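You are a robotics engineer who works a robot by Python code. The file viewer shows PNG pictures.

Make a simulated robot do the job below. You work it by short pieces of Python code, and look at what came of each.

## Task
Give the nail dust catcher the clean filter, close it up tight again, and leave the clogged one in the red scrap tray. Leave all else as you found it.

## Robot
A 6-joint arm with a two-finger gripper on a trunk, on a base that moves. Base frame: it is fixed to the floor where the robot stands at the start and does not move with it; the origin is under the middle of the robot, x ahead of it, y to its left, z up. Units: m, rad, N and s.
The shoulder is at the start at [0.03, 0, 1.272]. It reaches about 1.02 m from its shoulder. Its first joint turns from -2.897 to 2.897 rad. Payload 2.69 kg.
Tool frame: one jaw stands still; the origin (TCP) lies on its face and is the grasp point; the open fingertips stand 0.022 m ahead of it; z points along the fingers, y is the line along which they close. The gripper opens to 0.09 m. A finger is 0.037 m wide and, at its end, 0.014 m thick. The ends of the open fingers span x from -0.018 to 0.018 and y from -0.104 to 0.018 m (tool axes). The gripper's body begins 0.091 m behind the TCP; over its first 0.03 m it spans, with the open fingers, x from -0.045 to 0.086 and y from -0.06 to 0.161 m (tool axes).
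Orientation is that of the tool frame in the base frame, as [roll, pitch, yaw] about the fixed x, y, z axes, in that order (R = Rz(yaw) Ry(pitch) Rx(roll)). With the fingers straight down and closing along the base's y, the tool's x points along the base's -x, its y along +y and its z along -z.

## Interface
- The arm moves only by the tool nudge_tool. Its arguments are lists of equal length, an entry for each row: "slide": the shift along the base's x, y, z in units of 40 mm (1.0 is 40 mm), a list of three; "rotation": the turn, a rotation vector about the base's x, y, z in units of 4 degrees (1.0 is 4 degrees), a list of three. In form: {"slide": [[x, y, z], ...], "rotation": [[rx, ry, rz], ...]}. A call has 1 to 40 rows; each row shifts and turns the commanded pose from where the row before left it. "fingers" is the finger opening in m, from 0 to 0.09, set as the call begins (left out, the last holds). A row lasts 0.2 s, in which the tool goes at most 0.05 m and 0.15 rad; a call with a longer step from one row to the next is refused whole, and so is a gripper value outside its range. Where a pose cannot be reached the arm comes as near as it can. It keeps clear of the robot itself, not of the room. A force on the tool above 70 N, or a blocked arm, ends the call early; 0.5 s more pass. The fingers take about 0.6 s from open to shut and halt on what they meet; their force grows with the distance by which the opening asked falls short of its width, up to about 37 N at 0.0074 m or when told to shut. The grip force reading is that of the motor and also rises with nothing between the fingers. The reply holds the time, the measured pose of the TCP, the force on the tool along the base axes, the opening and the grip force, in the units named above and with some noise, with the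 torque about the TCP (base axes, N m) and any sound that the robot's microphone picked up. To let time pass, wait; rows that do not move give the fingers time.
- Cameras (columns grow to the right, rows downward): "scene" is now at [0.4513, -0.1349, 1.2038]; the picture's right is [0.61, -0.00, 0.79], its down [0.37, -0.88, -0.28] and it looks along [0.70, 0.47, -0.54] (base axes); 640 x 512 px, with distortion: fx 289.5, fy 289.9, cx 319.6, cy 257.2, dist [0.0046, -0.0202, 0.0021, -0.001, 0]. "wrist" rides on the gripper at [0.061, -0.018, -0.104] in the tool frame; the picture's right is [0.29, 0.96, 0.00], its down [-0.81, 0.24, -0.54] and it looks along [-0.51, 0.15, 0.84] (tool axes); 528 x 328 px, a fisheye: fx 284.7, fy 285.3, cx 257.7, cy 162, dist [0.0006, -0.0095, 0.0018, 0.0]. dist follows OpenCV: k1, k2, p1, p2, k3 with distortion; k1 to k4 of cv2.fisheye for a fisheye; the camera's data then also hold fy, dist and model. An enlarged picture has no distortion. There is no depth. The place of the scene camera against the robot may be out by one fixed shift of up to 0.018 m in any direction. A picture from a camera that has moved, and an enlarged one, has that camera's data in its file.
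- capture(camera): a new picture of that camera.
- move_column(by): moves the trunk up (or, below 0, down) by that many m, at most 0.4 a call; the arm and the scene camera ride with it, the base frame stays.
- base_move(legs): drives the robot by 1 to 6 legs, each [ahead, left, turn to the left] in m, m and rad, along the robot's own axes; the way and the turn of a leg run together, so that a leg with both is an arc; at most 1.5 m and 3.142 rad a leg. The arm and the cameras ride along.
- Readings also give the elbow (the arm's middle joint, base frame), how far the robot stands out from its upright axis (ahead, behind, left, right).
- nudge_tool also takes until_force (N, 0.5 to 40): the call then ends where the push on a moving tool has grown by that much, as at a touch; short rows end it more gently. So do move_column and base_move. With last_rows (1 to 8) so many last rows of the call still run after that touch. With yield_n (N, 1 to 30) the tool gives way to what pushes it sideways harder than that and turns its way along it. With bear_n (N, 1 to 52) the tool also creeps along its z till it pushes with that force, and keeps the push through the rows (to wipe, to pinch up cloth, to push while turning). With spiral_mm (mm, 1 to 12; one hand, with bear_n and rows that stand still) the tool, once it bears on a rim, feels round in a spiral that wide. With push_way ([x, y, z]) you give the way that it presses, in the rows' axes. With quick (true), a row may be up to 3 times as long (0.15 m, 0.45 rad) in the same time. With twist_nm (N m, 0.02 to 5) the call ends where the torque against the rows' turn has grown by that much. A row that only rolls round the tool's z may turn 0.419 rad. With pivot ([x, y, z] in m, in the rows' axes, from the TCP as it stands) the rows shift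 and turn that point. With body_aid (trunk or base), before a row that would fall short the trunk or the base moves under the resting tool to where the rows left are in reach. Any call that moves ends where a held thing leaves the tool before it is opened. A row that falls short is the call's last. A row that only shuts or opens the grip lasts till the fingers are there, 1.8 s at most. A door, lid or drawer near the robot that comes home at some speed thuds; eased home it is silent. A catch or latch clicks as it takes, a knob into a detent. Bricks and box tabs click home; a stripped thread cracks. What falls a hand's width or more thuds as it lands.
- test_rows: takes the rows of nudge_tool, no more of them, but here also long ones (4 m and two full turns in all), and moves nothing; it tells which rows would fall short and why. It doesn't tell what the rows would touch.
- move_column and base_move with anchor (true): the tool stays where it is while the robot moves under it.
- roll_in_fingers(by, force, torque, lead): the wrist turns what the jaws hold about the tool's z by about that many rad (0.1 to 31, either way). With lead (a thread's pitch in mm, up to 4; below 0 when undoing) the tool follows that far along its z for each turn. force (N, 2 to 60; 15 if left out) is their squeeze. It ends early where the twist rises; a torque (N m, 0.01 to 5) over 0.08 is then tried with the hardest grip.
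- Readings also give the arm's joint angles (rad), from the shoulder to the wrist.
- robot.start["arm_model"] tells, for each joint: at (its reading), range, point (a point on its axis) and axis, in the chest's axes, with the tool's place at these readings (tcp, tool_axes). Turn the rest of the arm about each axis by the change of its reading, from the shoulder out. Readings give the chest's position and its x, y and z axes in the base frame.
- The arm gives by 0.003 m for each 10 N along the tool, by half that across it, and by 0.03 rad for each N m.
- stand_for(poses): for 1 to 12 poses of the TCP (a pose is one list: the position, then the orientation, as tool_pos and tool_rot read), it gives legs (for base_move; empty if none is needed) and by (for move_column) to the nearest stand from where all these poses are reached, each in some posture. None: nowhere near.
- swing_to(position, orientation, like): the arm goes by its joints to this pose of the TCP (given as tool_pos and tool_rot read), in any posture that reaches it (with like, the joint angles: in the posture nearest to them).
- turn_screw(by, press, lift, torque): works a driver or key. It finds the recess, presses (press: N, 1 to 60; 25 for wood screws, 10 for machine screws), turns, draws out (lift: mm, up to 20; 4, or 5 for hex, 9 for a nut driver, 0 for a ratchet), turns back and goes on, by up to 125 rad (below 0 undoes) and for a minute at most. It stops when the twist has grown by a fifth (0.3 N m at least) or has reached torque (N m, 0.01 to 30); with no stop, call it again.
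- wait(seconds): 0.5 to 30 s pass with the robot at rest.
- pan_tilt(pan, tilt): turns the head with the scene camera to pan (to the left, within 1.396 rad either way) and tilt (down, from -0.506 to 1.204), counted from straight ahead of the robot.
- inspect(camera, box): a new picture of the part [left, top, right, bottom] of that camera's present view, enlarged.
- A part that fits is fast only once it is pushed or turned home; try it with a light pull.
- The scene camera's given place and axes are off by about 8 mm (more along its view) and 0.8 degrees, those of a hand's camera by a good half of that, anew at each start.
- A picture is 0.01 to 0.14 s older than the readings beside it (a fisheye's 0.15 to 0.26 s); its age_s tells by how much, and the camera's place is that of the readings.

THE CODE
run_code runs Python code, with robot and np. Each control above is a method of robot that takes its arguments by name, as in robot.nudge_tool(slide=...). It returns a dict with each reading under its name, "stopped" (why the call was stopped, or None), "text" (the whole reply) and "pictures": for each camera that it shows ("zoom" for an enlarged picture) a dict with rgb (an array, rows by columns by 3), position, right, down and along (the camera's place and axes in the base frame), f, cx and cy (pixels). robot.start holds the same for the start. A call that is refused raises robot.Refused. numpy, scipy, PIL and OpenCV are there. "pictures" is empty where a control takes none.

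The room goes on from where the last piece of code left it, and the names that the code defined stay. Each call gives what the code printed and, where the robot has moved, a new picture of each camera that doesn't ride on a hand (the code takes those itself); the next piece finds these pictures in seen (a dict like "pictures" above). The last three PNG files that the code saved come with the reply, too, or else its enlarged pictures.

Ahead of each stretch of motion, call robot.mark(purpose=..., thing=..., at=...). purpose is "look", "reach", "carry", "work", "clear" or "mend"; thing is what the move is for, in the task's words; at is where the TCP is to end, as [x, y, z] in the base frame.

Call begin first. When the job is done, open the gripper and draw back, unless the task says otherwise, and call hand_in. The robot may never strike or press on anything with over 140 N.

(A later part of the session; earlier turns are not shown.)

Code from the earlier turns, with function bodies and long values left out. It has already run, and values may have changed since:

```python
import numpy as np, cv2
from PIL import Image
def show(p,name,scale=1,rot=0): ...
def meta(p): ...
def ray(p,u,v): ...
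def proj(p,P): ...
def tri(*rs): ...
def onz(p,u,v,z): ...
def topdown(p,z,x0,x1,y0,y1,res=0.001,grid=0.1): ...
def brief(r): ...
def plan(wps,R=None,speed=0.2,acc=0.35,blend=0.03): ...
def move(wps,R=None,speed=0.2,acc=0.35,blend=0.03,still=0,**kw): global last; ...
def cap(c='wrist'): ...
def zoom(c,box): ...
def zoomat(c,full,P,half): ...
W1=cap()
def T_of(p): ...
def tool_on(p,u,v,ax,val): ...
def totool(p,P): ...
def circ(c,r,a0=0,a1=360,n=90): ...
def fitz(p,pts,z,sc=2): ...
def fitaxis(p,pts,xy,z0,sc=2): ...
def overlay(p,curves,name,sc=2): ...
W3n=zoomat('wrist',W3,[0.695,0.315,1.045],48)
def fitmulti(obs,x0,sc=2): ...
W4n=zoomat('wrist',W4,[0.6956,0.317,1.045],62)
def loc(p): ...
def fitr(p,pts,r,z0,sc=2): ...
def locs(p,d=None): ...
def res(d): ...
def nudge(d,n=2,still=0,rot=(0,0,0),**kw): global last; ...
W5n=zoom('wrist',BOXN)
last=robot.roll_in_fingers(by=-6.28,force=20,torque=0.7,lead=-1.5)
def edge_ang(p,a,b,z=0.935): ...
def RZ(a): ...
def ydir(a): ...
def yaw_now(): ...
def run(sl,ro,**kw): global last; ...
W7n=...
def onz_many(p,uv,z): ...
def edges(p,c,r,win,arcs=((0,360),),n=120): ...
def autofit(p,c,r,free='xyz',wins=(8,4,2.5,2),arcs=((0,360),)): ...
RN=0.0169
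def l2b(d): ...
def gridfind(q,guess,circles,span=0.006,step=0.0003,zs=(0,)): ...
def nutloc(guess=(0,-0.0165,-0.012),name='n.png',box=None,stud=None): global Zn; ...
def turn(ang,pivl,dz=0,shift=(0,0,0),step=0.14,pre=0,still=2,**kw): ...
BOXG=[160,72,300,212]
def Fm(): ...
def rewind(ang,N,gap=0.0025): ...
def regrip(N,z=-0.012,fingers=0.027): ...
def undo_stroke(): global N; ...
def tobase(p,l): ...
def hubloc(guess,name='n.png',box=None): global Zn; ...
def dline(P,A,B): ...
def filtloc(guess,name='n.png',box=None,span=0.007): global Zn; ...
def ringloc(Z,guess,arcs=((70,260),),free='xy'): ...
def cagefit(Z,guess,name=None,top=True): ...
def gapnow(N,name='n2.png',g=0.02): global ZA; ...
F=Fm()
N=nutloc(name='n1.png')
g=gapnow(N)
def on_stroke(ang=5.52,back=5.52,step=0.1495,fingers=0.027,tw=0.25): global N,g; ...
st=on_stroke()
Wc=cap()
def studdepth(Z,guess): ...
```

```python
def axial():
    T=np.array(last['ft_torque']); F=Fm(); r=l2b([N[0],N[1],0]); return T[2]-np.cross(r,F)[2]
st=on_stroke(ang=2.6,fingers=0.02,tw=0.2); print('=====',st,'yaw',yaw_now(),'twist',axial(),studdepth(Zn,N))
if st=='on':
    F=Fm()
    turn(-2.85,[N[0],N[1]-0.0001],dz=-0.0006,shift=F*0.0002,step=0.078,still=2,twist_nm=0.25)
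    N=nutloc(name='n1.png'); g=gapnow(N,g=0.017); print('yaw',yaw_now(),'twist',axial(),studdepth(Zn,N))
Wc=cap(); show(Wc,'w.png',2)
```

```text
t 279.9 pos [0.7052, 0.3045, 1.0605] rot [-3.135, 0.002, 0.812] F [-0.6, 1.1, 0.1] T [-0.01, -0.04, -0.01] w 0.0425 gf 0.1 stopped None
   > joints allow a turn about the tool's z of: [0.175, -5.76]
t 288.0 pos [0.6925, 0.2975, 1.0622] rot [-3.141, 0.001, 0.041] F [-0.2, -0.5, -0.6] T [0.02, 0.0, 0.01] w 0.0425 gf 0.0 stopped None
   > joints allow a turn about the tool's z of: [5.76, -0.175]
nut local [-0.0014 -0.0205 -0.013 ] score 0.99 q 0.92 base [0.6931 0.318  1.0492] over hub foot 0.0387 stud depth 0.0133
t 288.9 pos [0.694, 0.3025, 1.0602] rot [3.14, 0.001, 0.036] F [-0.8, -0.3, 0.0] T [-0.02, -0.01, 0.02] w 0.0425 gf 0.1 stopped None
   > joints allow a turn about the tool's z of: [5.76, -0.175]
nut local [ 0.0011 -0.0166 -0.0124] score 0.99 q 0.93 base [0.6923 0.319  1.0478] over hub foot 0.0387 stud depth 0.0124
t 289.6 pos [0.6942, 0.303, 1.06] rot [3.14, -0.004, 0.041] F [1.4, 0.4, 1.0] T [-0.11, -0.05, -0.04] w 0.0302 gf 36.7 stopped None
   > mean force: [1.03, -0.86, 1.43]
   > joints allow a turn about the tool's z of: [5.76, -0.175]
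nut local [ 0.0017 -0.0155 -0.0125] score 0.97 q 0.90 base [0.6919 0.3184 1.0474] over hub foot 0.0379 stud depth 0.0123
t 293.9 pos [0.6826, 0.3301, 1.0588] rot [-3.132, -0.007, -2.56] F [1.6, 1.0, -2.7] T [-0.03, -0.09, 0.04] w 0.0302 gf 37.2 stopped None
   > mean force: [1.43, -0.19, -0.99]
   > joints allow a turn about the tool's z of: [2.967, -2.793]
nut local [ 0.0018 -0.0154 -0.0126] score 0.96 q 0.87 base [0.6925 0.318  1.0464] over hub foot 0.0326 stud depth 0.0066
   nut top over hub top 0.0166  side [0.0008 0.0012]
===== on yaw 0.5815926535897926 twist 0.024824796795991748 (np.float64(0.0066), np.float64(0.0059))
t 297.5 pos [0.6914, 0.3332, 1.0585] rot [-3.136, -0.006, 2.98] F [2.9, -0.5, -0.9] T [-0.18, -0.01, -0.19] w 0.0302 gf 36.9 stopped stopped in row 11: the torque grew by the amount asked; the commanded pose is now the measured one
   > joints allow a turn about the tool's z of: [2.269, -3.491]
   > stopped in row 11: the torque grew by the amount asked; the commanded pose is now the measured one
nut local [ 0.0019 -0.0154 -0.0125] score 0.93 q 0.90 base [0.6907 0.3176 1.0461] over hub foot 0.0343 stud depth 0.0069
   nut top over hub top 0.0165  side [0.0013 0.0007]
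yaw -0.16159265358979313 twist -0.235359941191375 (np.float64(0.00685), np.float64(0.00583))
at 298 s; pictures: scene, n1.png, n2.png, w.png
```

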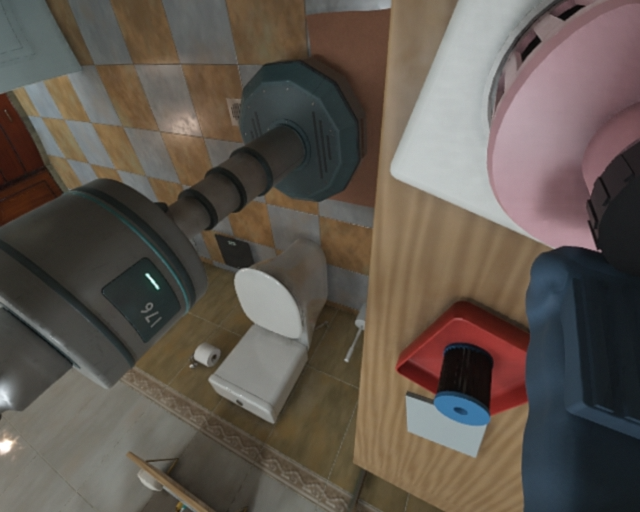

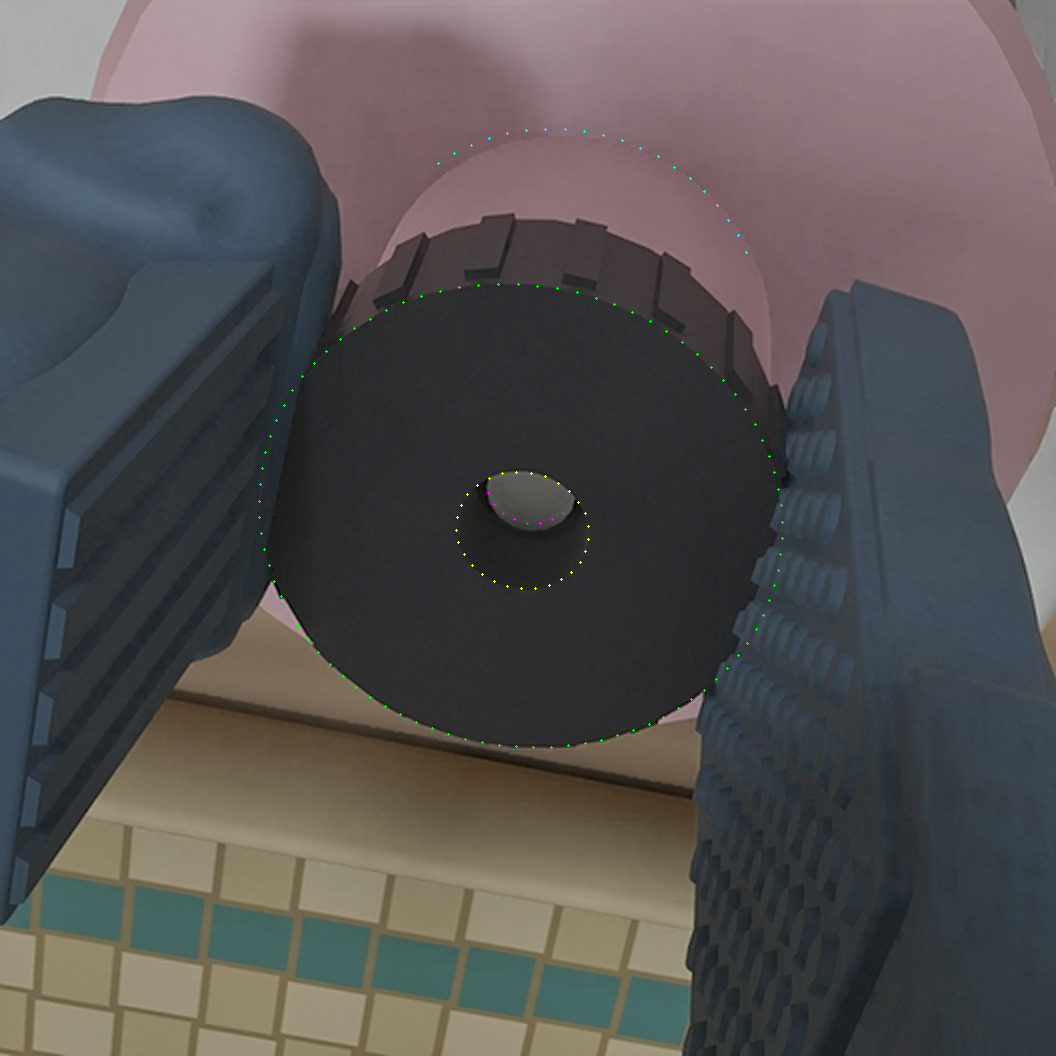

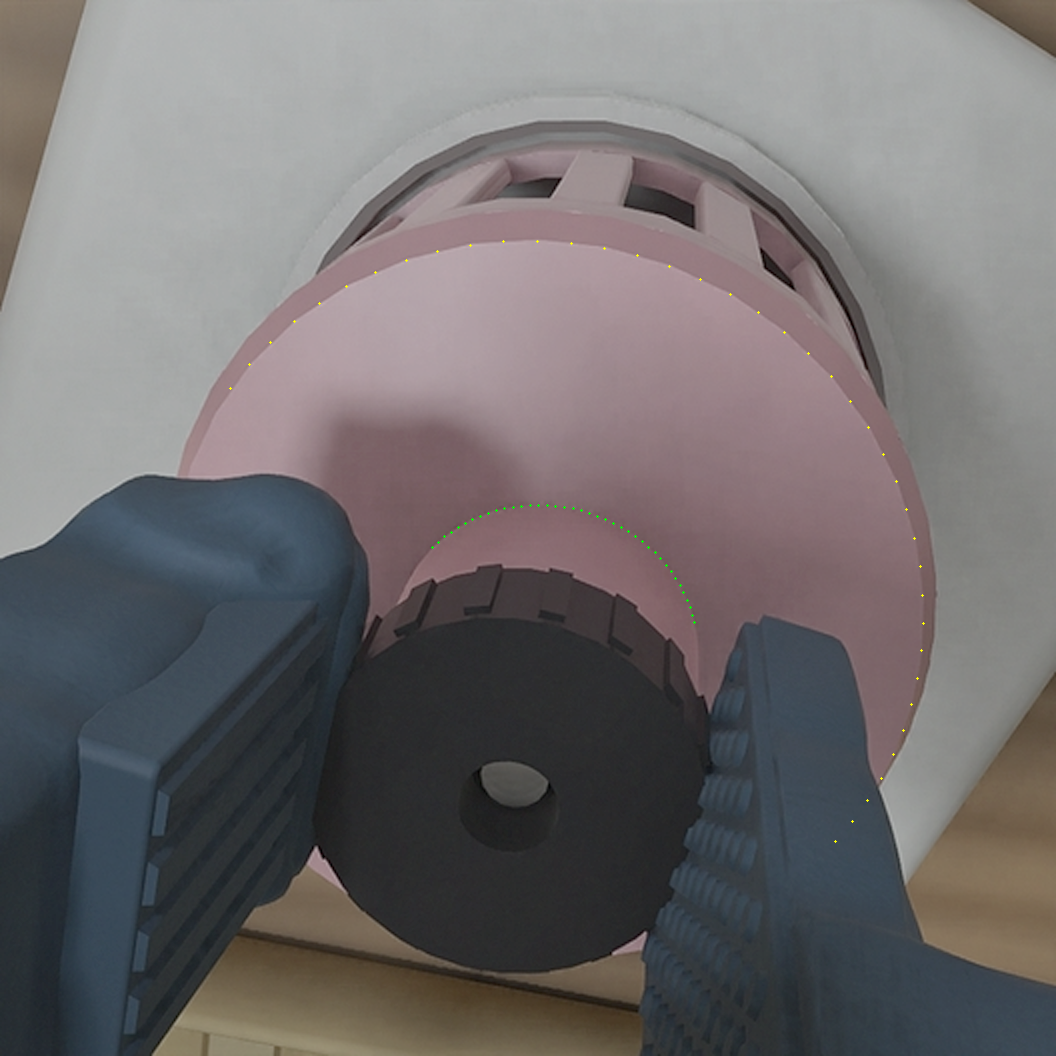

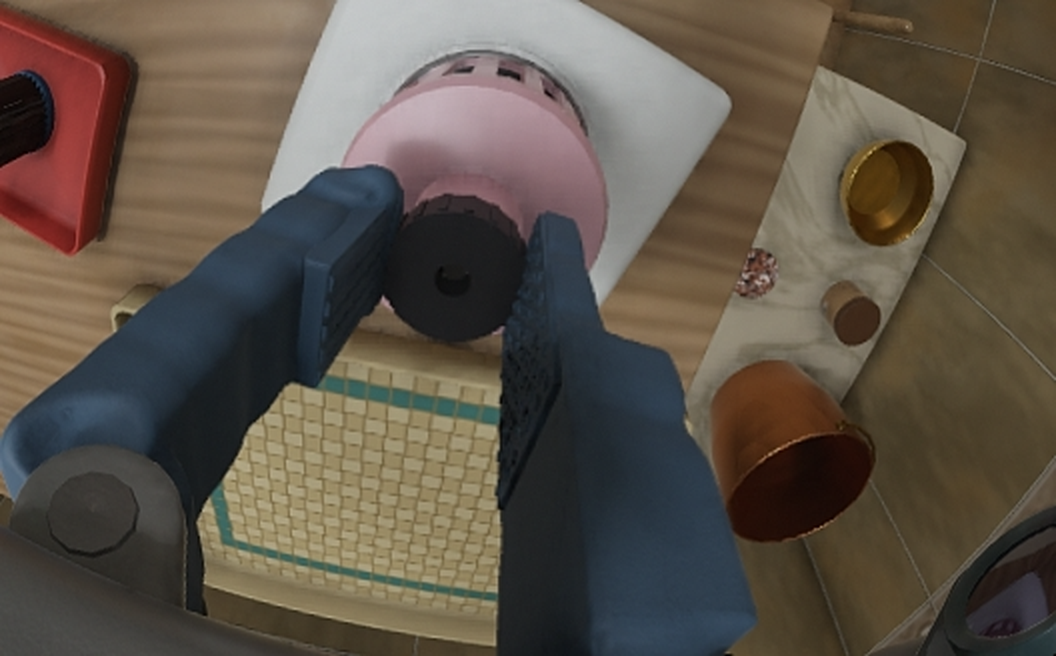

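```python
def devyaw(W,pts): return edge_ang(W,*pts)
print('device yaw',edge_ang(Wc,(720,135),(605,305))+90,edge_ang(Wc,(335,5),(268,185))+90)
WT0=Wc; ZT0=Zn
turn(-0.11,[N[0],N[1]-0.0001],shift=Fm()*0.0002,step=0.035,still=3)
print('yaw',yaw_now(),'twist',axial())
N=nutloc(name='n1.png'); Wc=cap(); show(Wc,'w.png',2)
```

```text
device yaw 69.7224702166917 70.08926762418983
t 299.2 pos [0.6932, 0.3327, 1.0585] rot [-3.138, -0.008, 2.889] F [-2.3, -1.4, 0.0] T [0.08, -0.11, 0.38] w 0.0302 gf 36.9 stopped None
   > mean force: [-2.68, -1.04, 0.25]
   > joints allow a turn about the tool's z of: [2.269, -3.665]
yaw -0.2525926535897933 twist 0.41928733158145537
nut local [ 0.002  -0.0154 -0.0124] score 0.93 q 0.88 base [0.6912 0.3173 1.0461] over hub foot 0.0321 stud depth 0.0067
at 299 s; pictures: scene, n1.png, w.png
```

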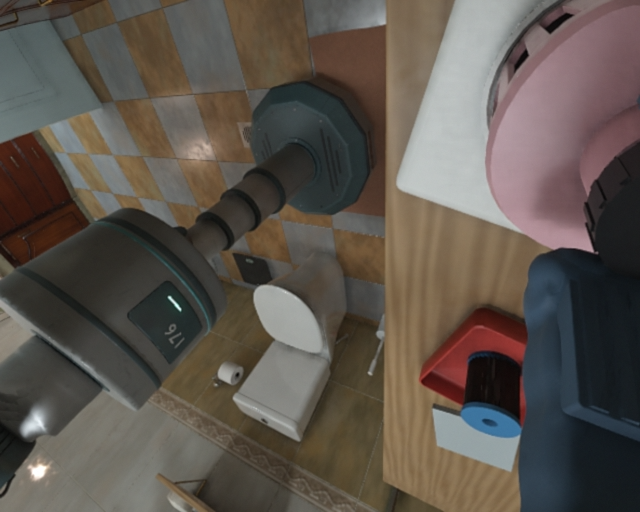

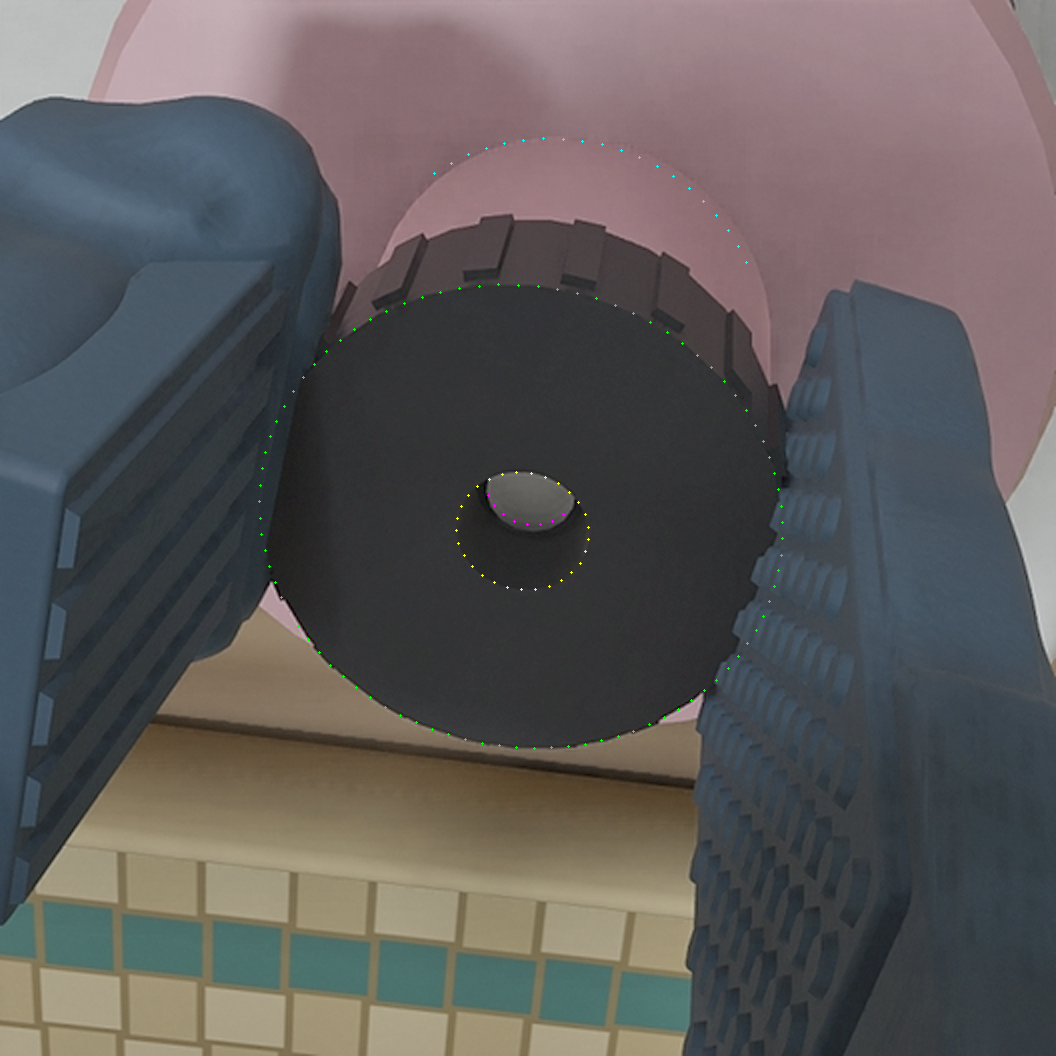

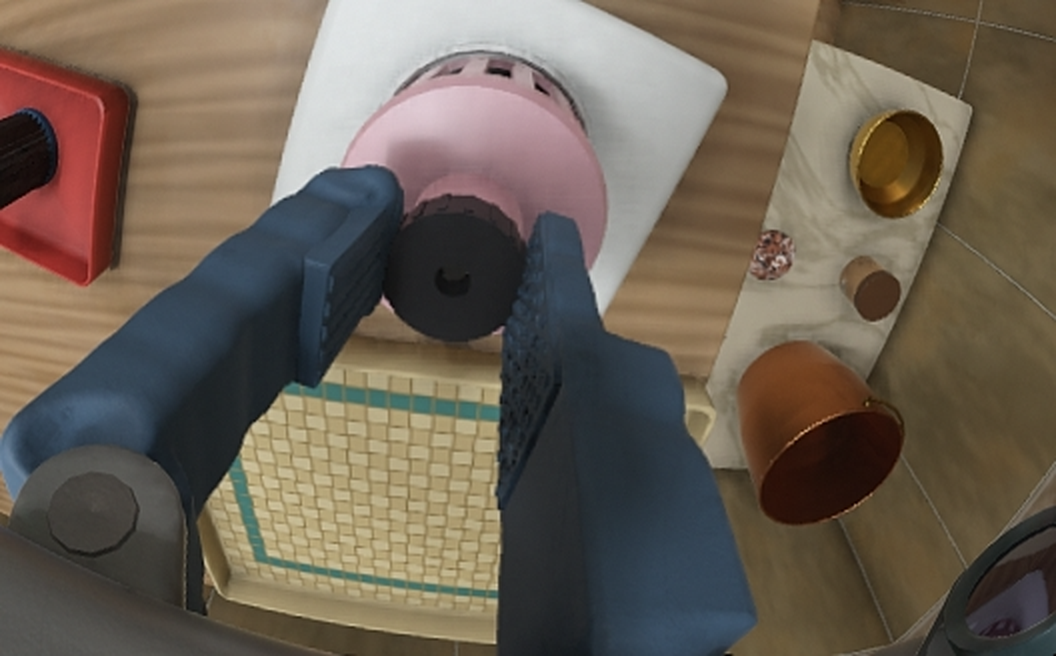

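```python
turn(-0.08,[N[0],N[1]-0.0001],shift=Fm()*0.0001,step=0.035,still=3)
print('yaw',yaw_now(),'twist',axial())
N=nutloc(name='n1.png'); print(studdepth(Zn,N)); Wc=cap(); show(Wc,'w.png',2)
```

```text
t 300.7 pos [0.6946, 0.3335, 1.0588] rot [3.141, -0.008, 2.807] F [-2.3, 1.3, 0.6] T [0.24, -0.23, 0.34] w 0.0302 gf 36.6 stopped None
   > mean force: [-2.11, 0.31, 0.33]
   > joints allow a turn about the tool's z of: [2.094, -3.665]
yaw -0.3345926535897932 twist 0.37307085968958564
nut local [ 0.002  -0.0154 -0.0123] score 0.91 q 0.90 base [0.6913 0.3183 1.0465] over hub foot 0.0321 stud depth 0.0068
(np.float64(0.00675), np.float64(0.00576))
at 301 s; pictures: scene, n1.png, w.png
```

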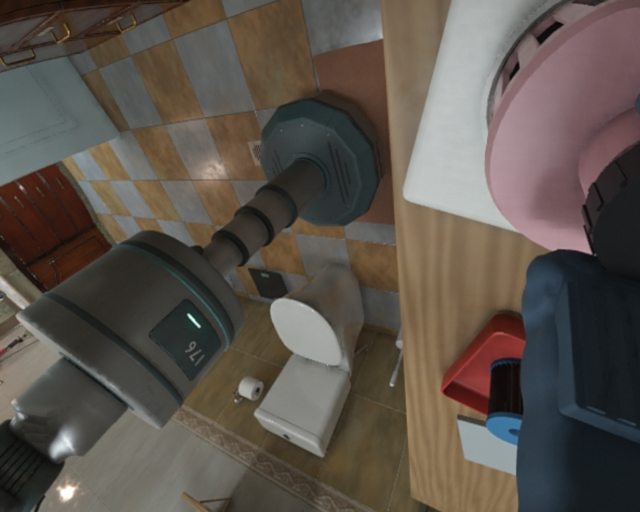

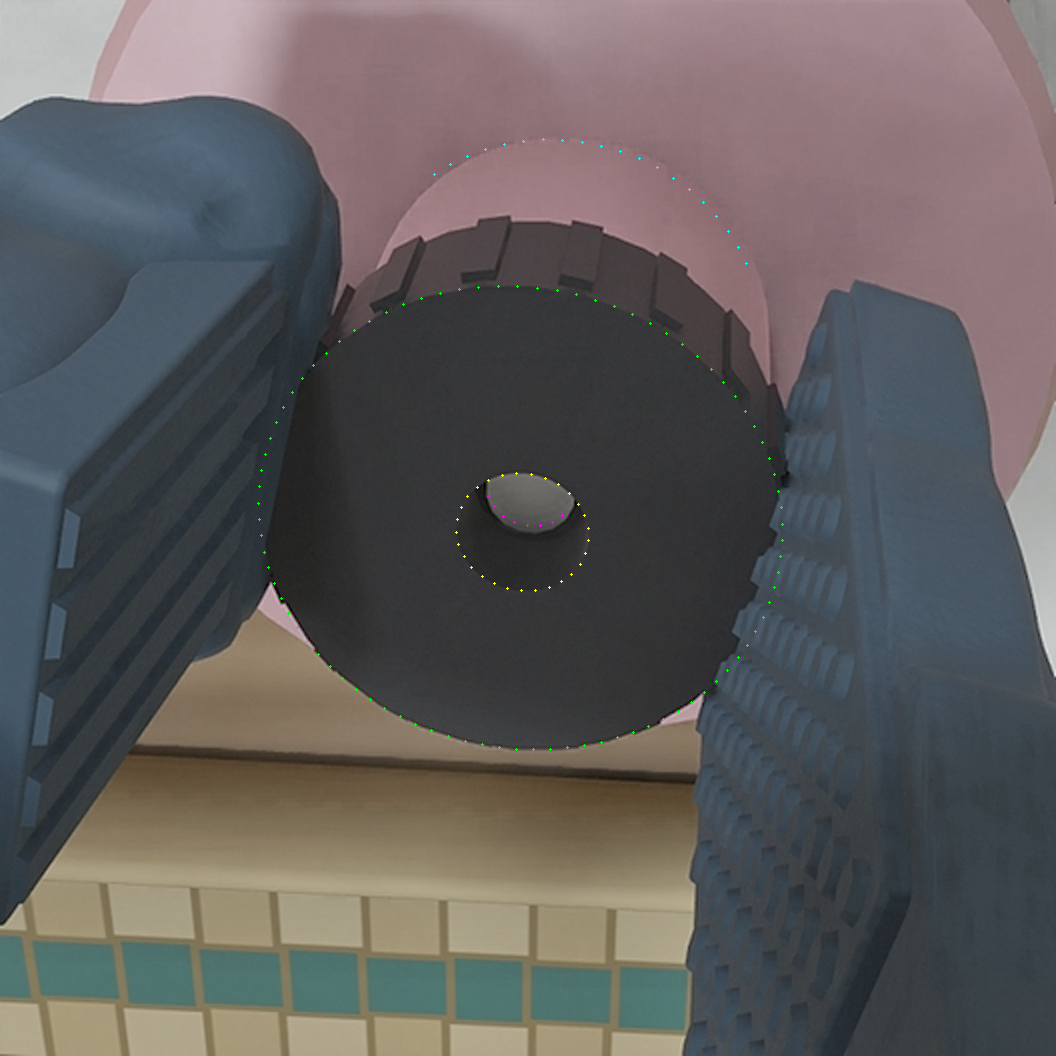

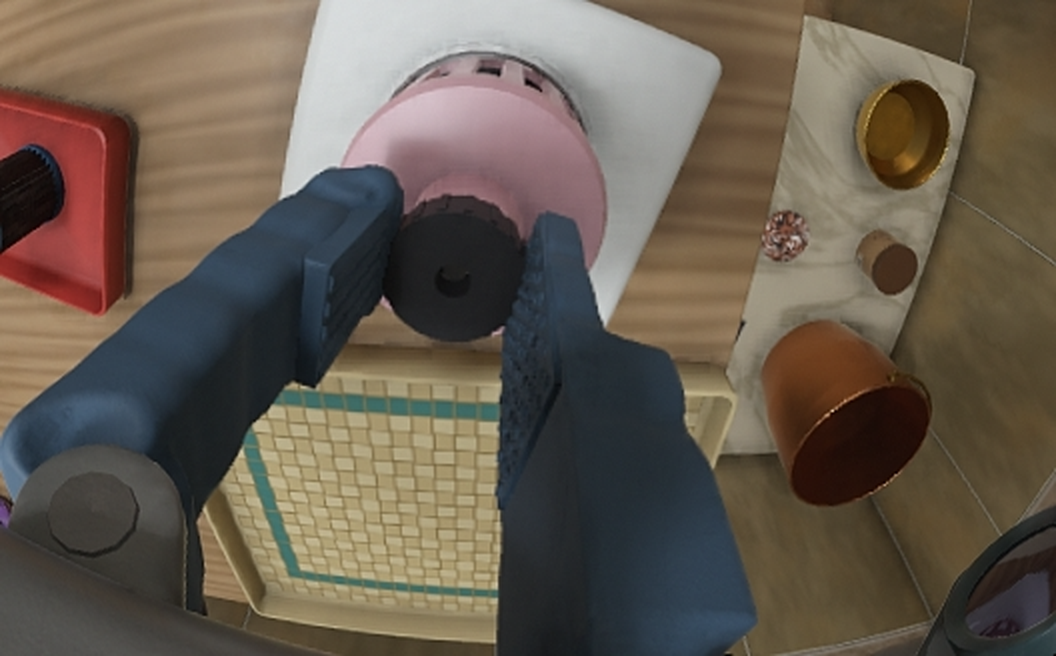

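```python
def sd2(Z,guess):
    q=loc(Z); x,_=autofit(q,guess,RN,wins=(3,2,2))
    hn,_=autofit(q,x[:3],0.00428,'x',wins=(3,2,2),arcs=((150,210),))
    s2,_=autofit(q,[hn[0],hn[1],x[2]-0.0059],0.003,'z',wins=(2.5,2,2),arcs=((-45,45),))
    return round((x[2]-s2[2])*1000,3)
print('first',sd2(W4n,[0.0002,-0.0178,-0.0117]),sd2(W5n,[0.0015,-0.016,-0.0136]),sd2(W3n,[-0.0004,-0.021,-0.0463]),'loosened',sd2(W7n,[-0.0001,-0.0217,-0.0385]))
print('now',[sd2(zoom('wrist',b),N) for b in ([165,110,295,240],[160,75,284,199],[170,85,280,195],BOXG)], 'at stop',sd2(ZT0,N))
print('device yaw',edge_ang(Wc,(712,95),(610,320))+90,edge_ang(Wc,(319,5),(281,190))+90)
```

```text
first 5.823 5.892 5.81 loosened 6.31
now [np.float64(5.684), np.float64(5.693), np.float64(5.704), np.float64(5.688)] at stop 5.756
device yaw 69.38622455943397 69.19699372541179
at 301 s; pictures: 324_zoom.png, 325_zoom.png, 326_zoom.png
```

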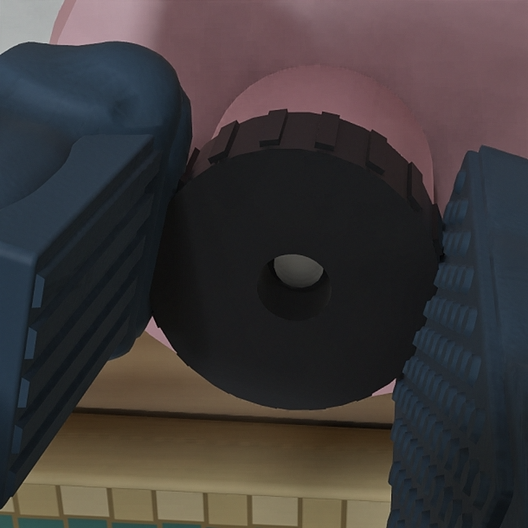

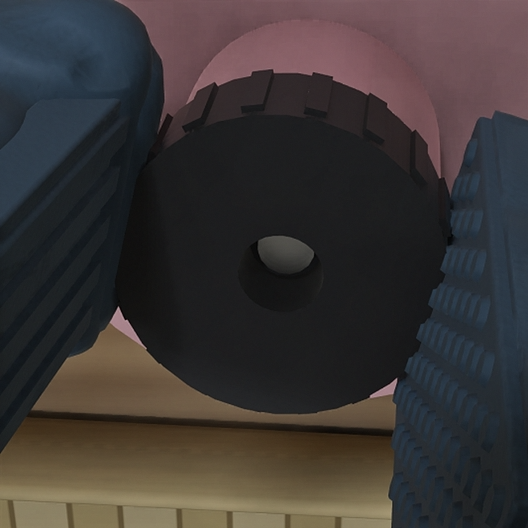

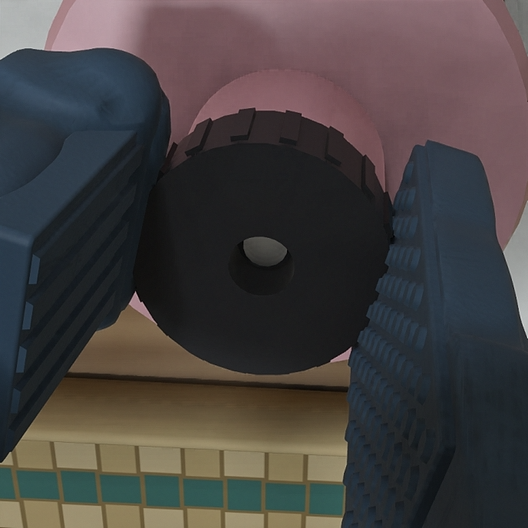

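```python
robot.mark(purpose='clear',thing='nut of the nail dust catcher',at=[0.61,0.17,1.16])
p=np.array(last['tool_pos']); yd=ydir(yaw_now())
sl,ro=plan([p+[0,0,0.06],np.array([0.61,0.17,1.16])-0.004*yd],speed=0.15,blend=0.03)
sl=np.vstack([[0,0,0],(0.004*yd+[0,0,0.001])/0.04,sl])
run(sl,np.zeros_like(sl),fingers=0.07)
WE=cap(); show(WE,'w.png',2)
overlay(zoomat('wrist',WE,[0.691,0.318,0.99],70),[],'n1.png')
Image.fromarray(np.vstack([topdown(W1,0.878,0.55,1.05,-0.35,0.55),topdown(WE,0.878,0.55,1.05,-0.35,0.55)])).save('t1.png')
```

```text
t 304.3 pos [0.609, 0.1697, 1.1612] rot [-3.135, -0.008, 2.799] F [0.1, 0.1, 0.8] T [0.01, -0.04, -0.04] w 0.0706 gf 0.1 stopped None
   > joints allow a turn about the tool's z of: [2.269, -3.491]
at 304 s; pictures: scene, w.png, n1.png, t1.png
```

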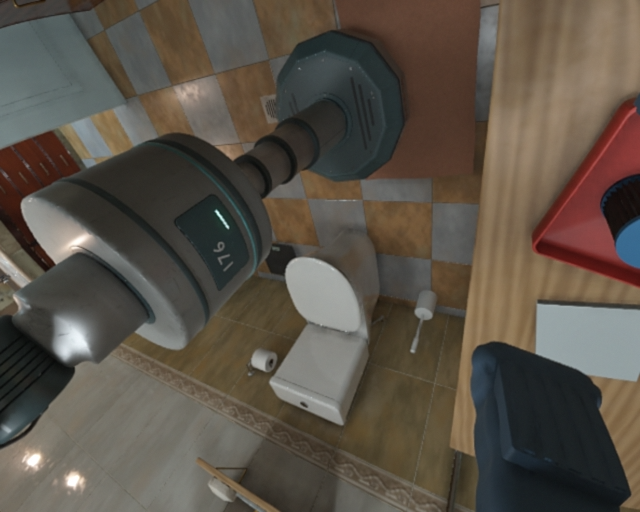

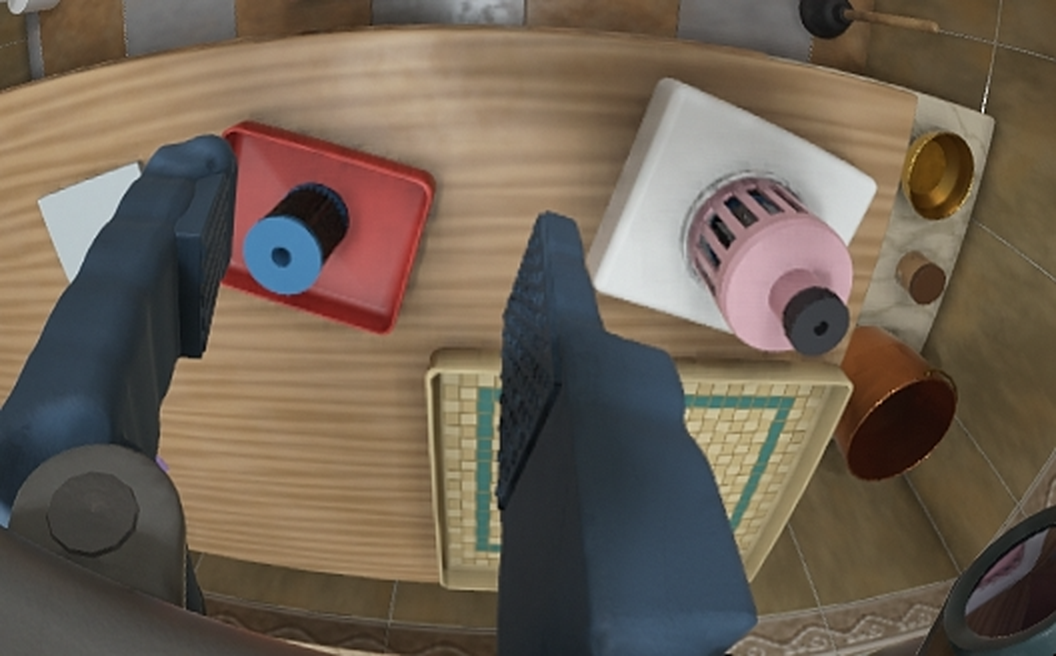

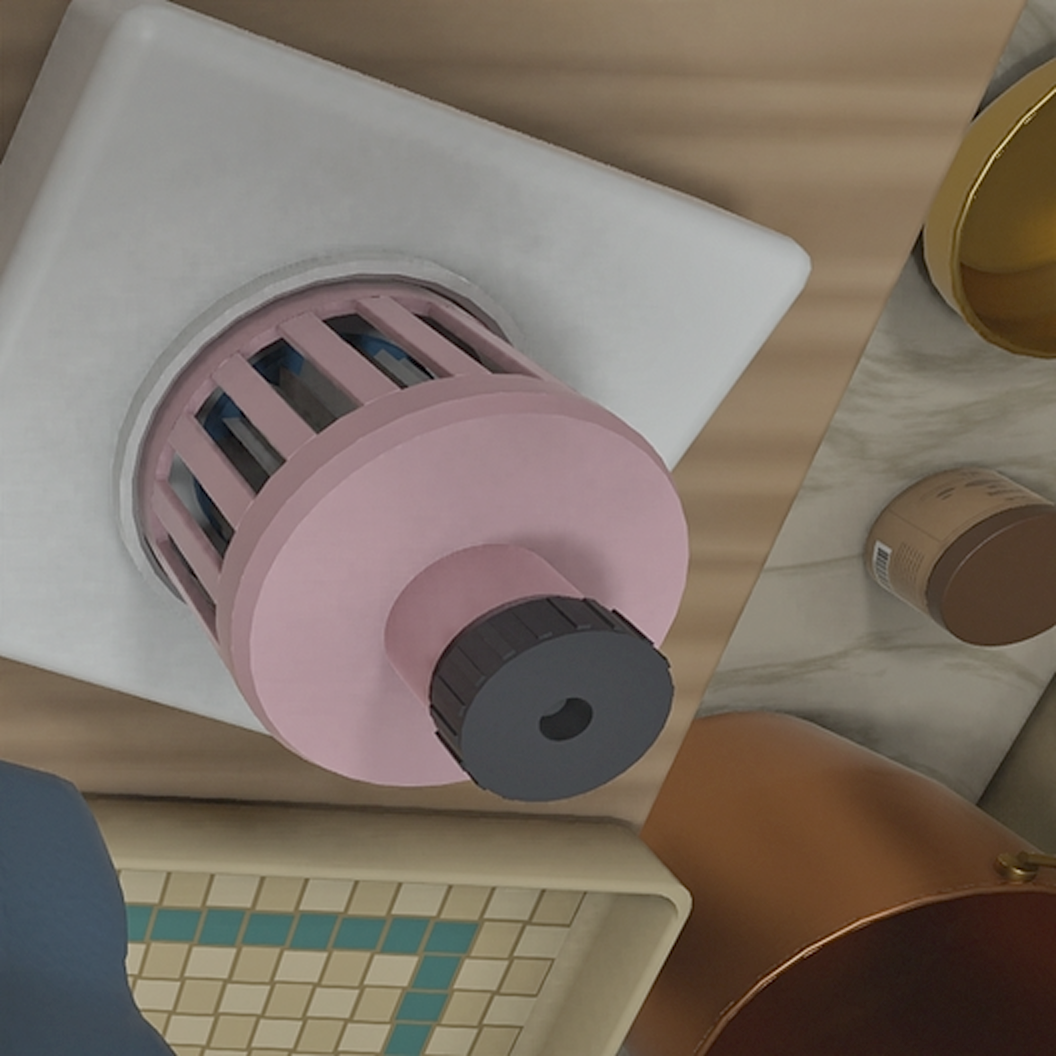

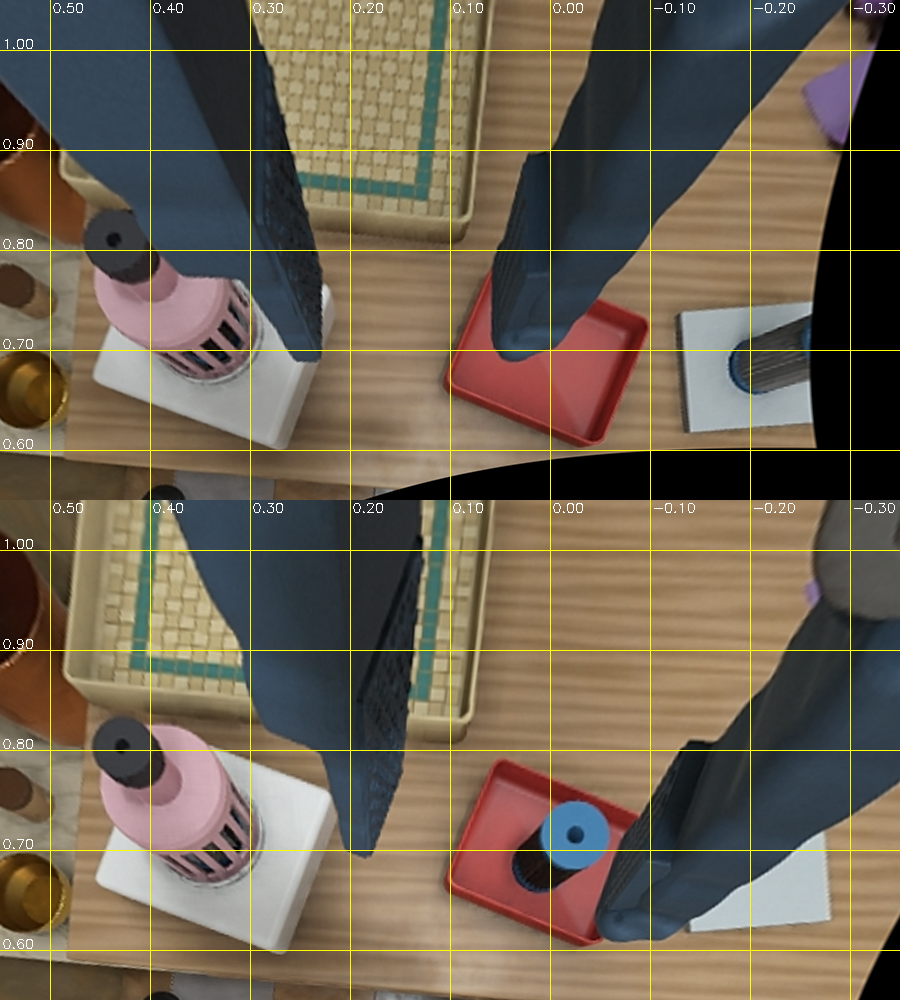

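Request:
hand_in()

```text
Handed in.
```

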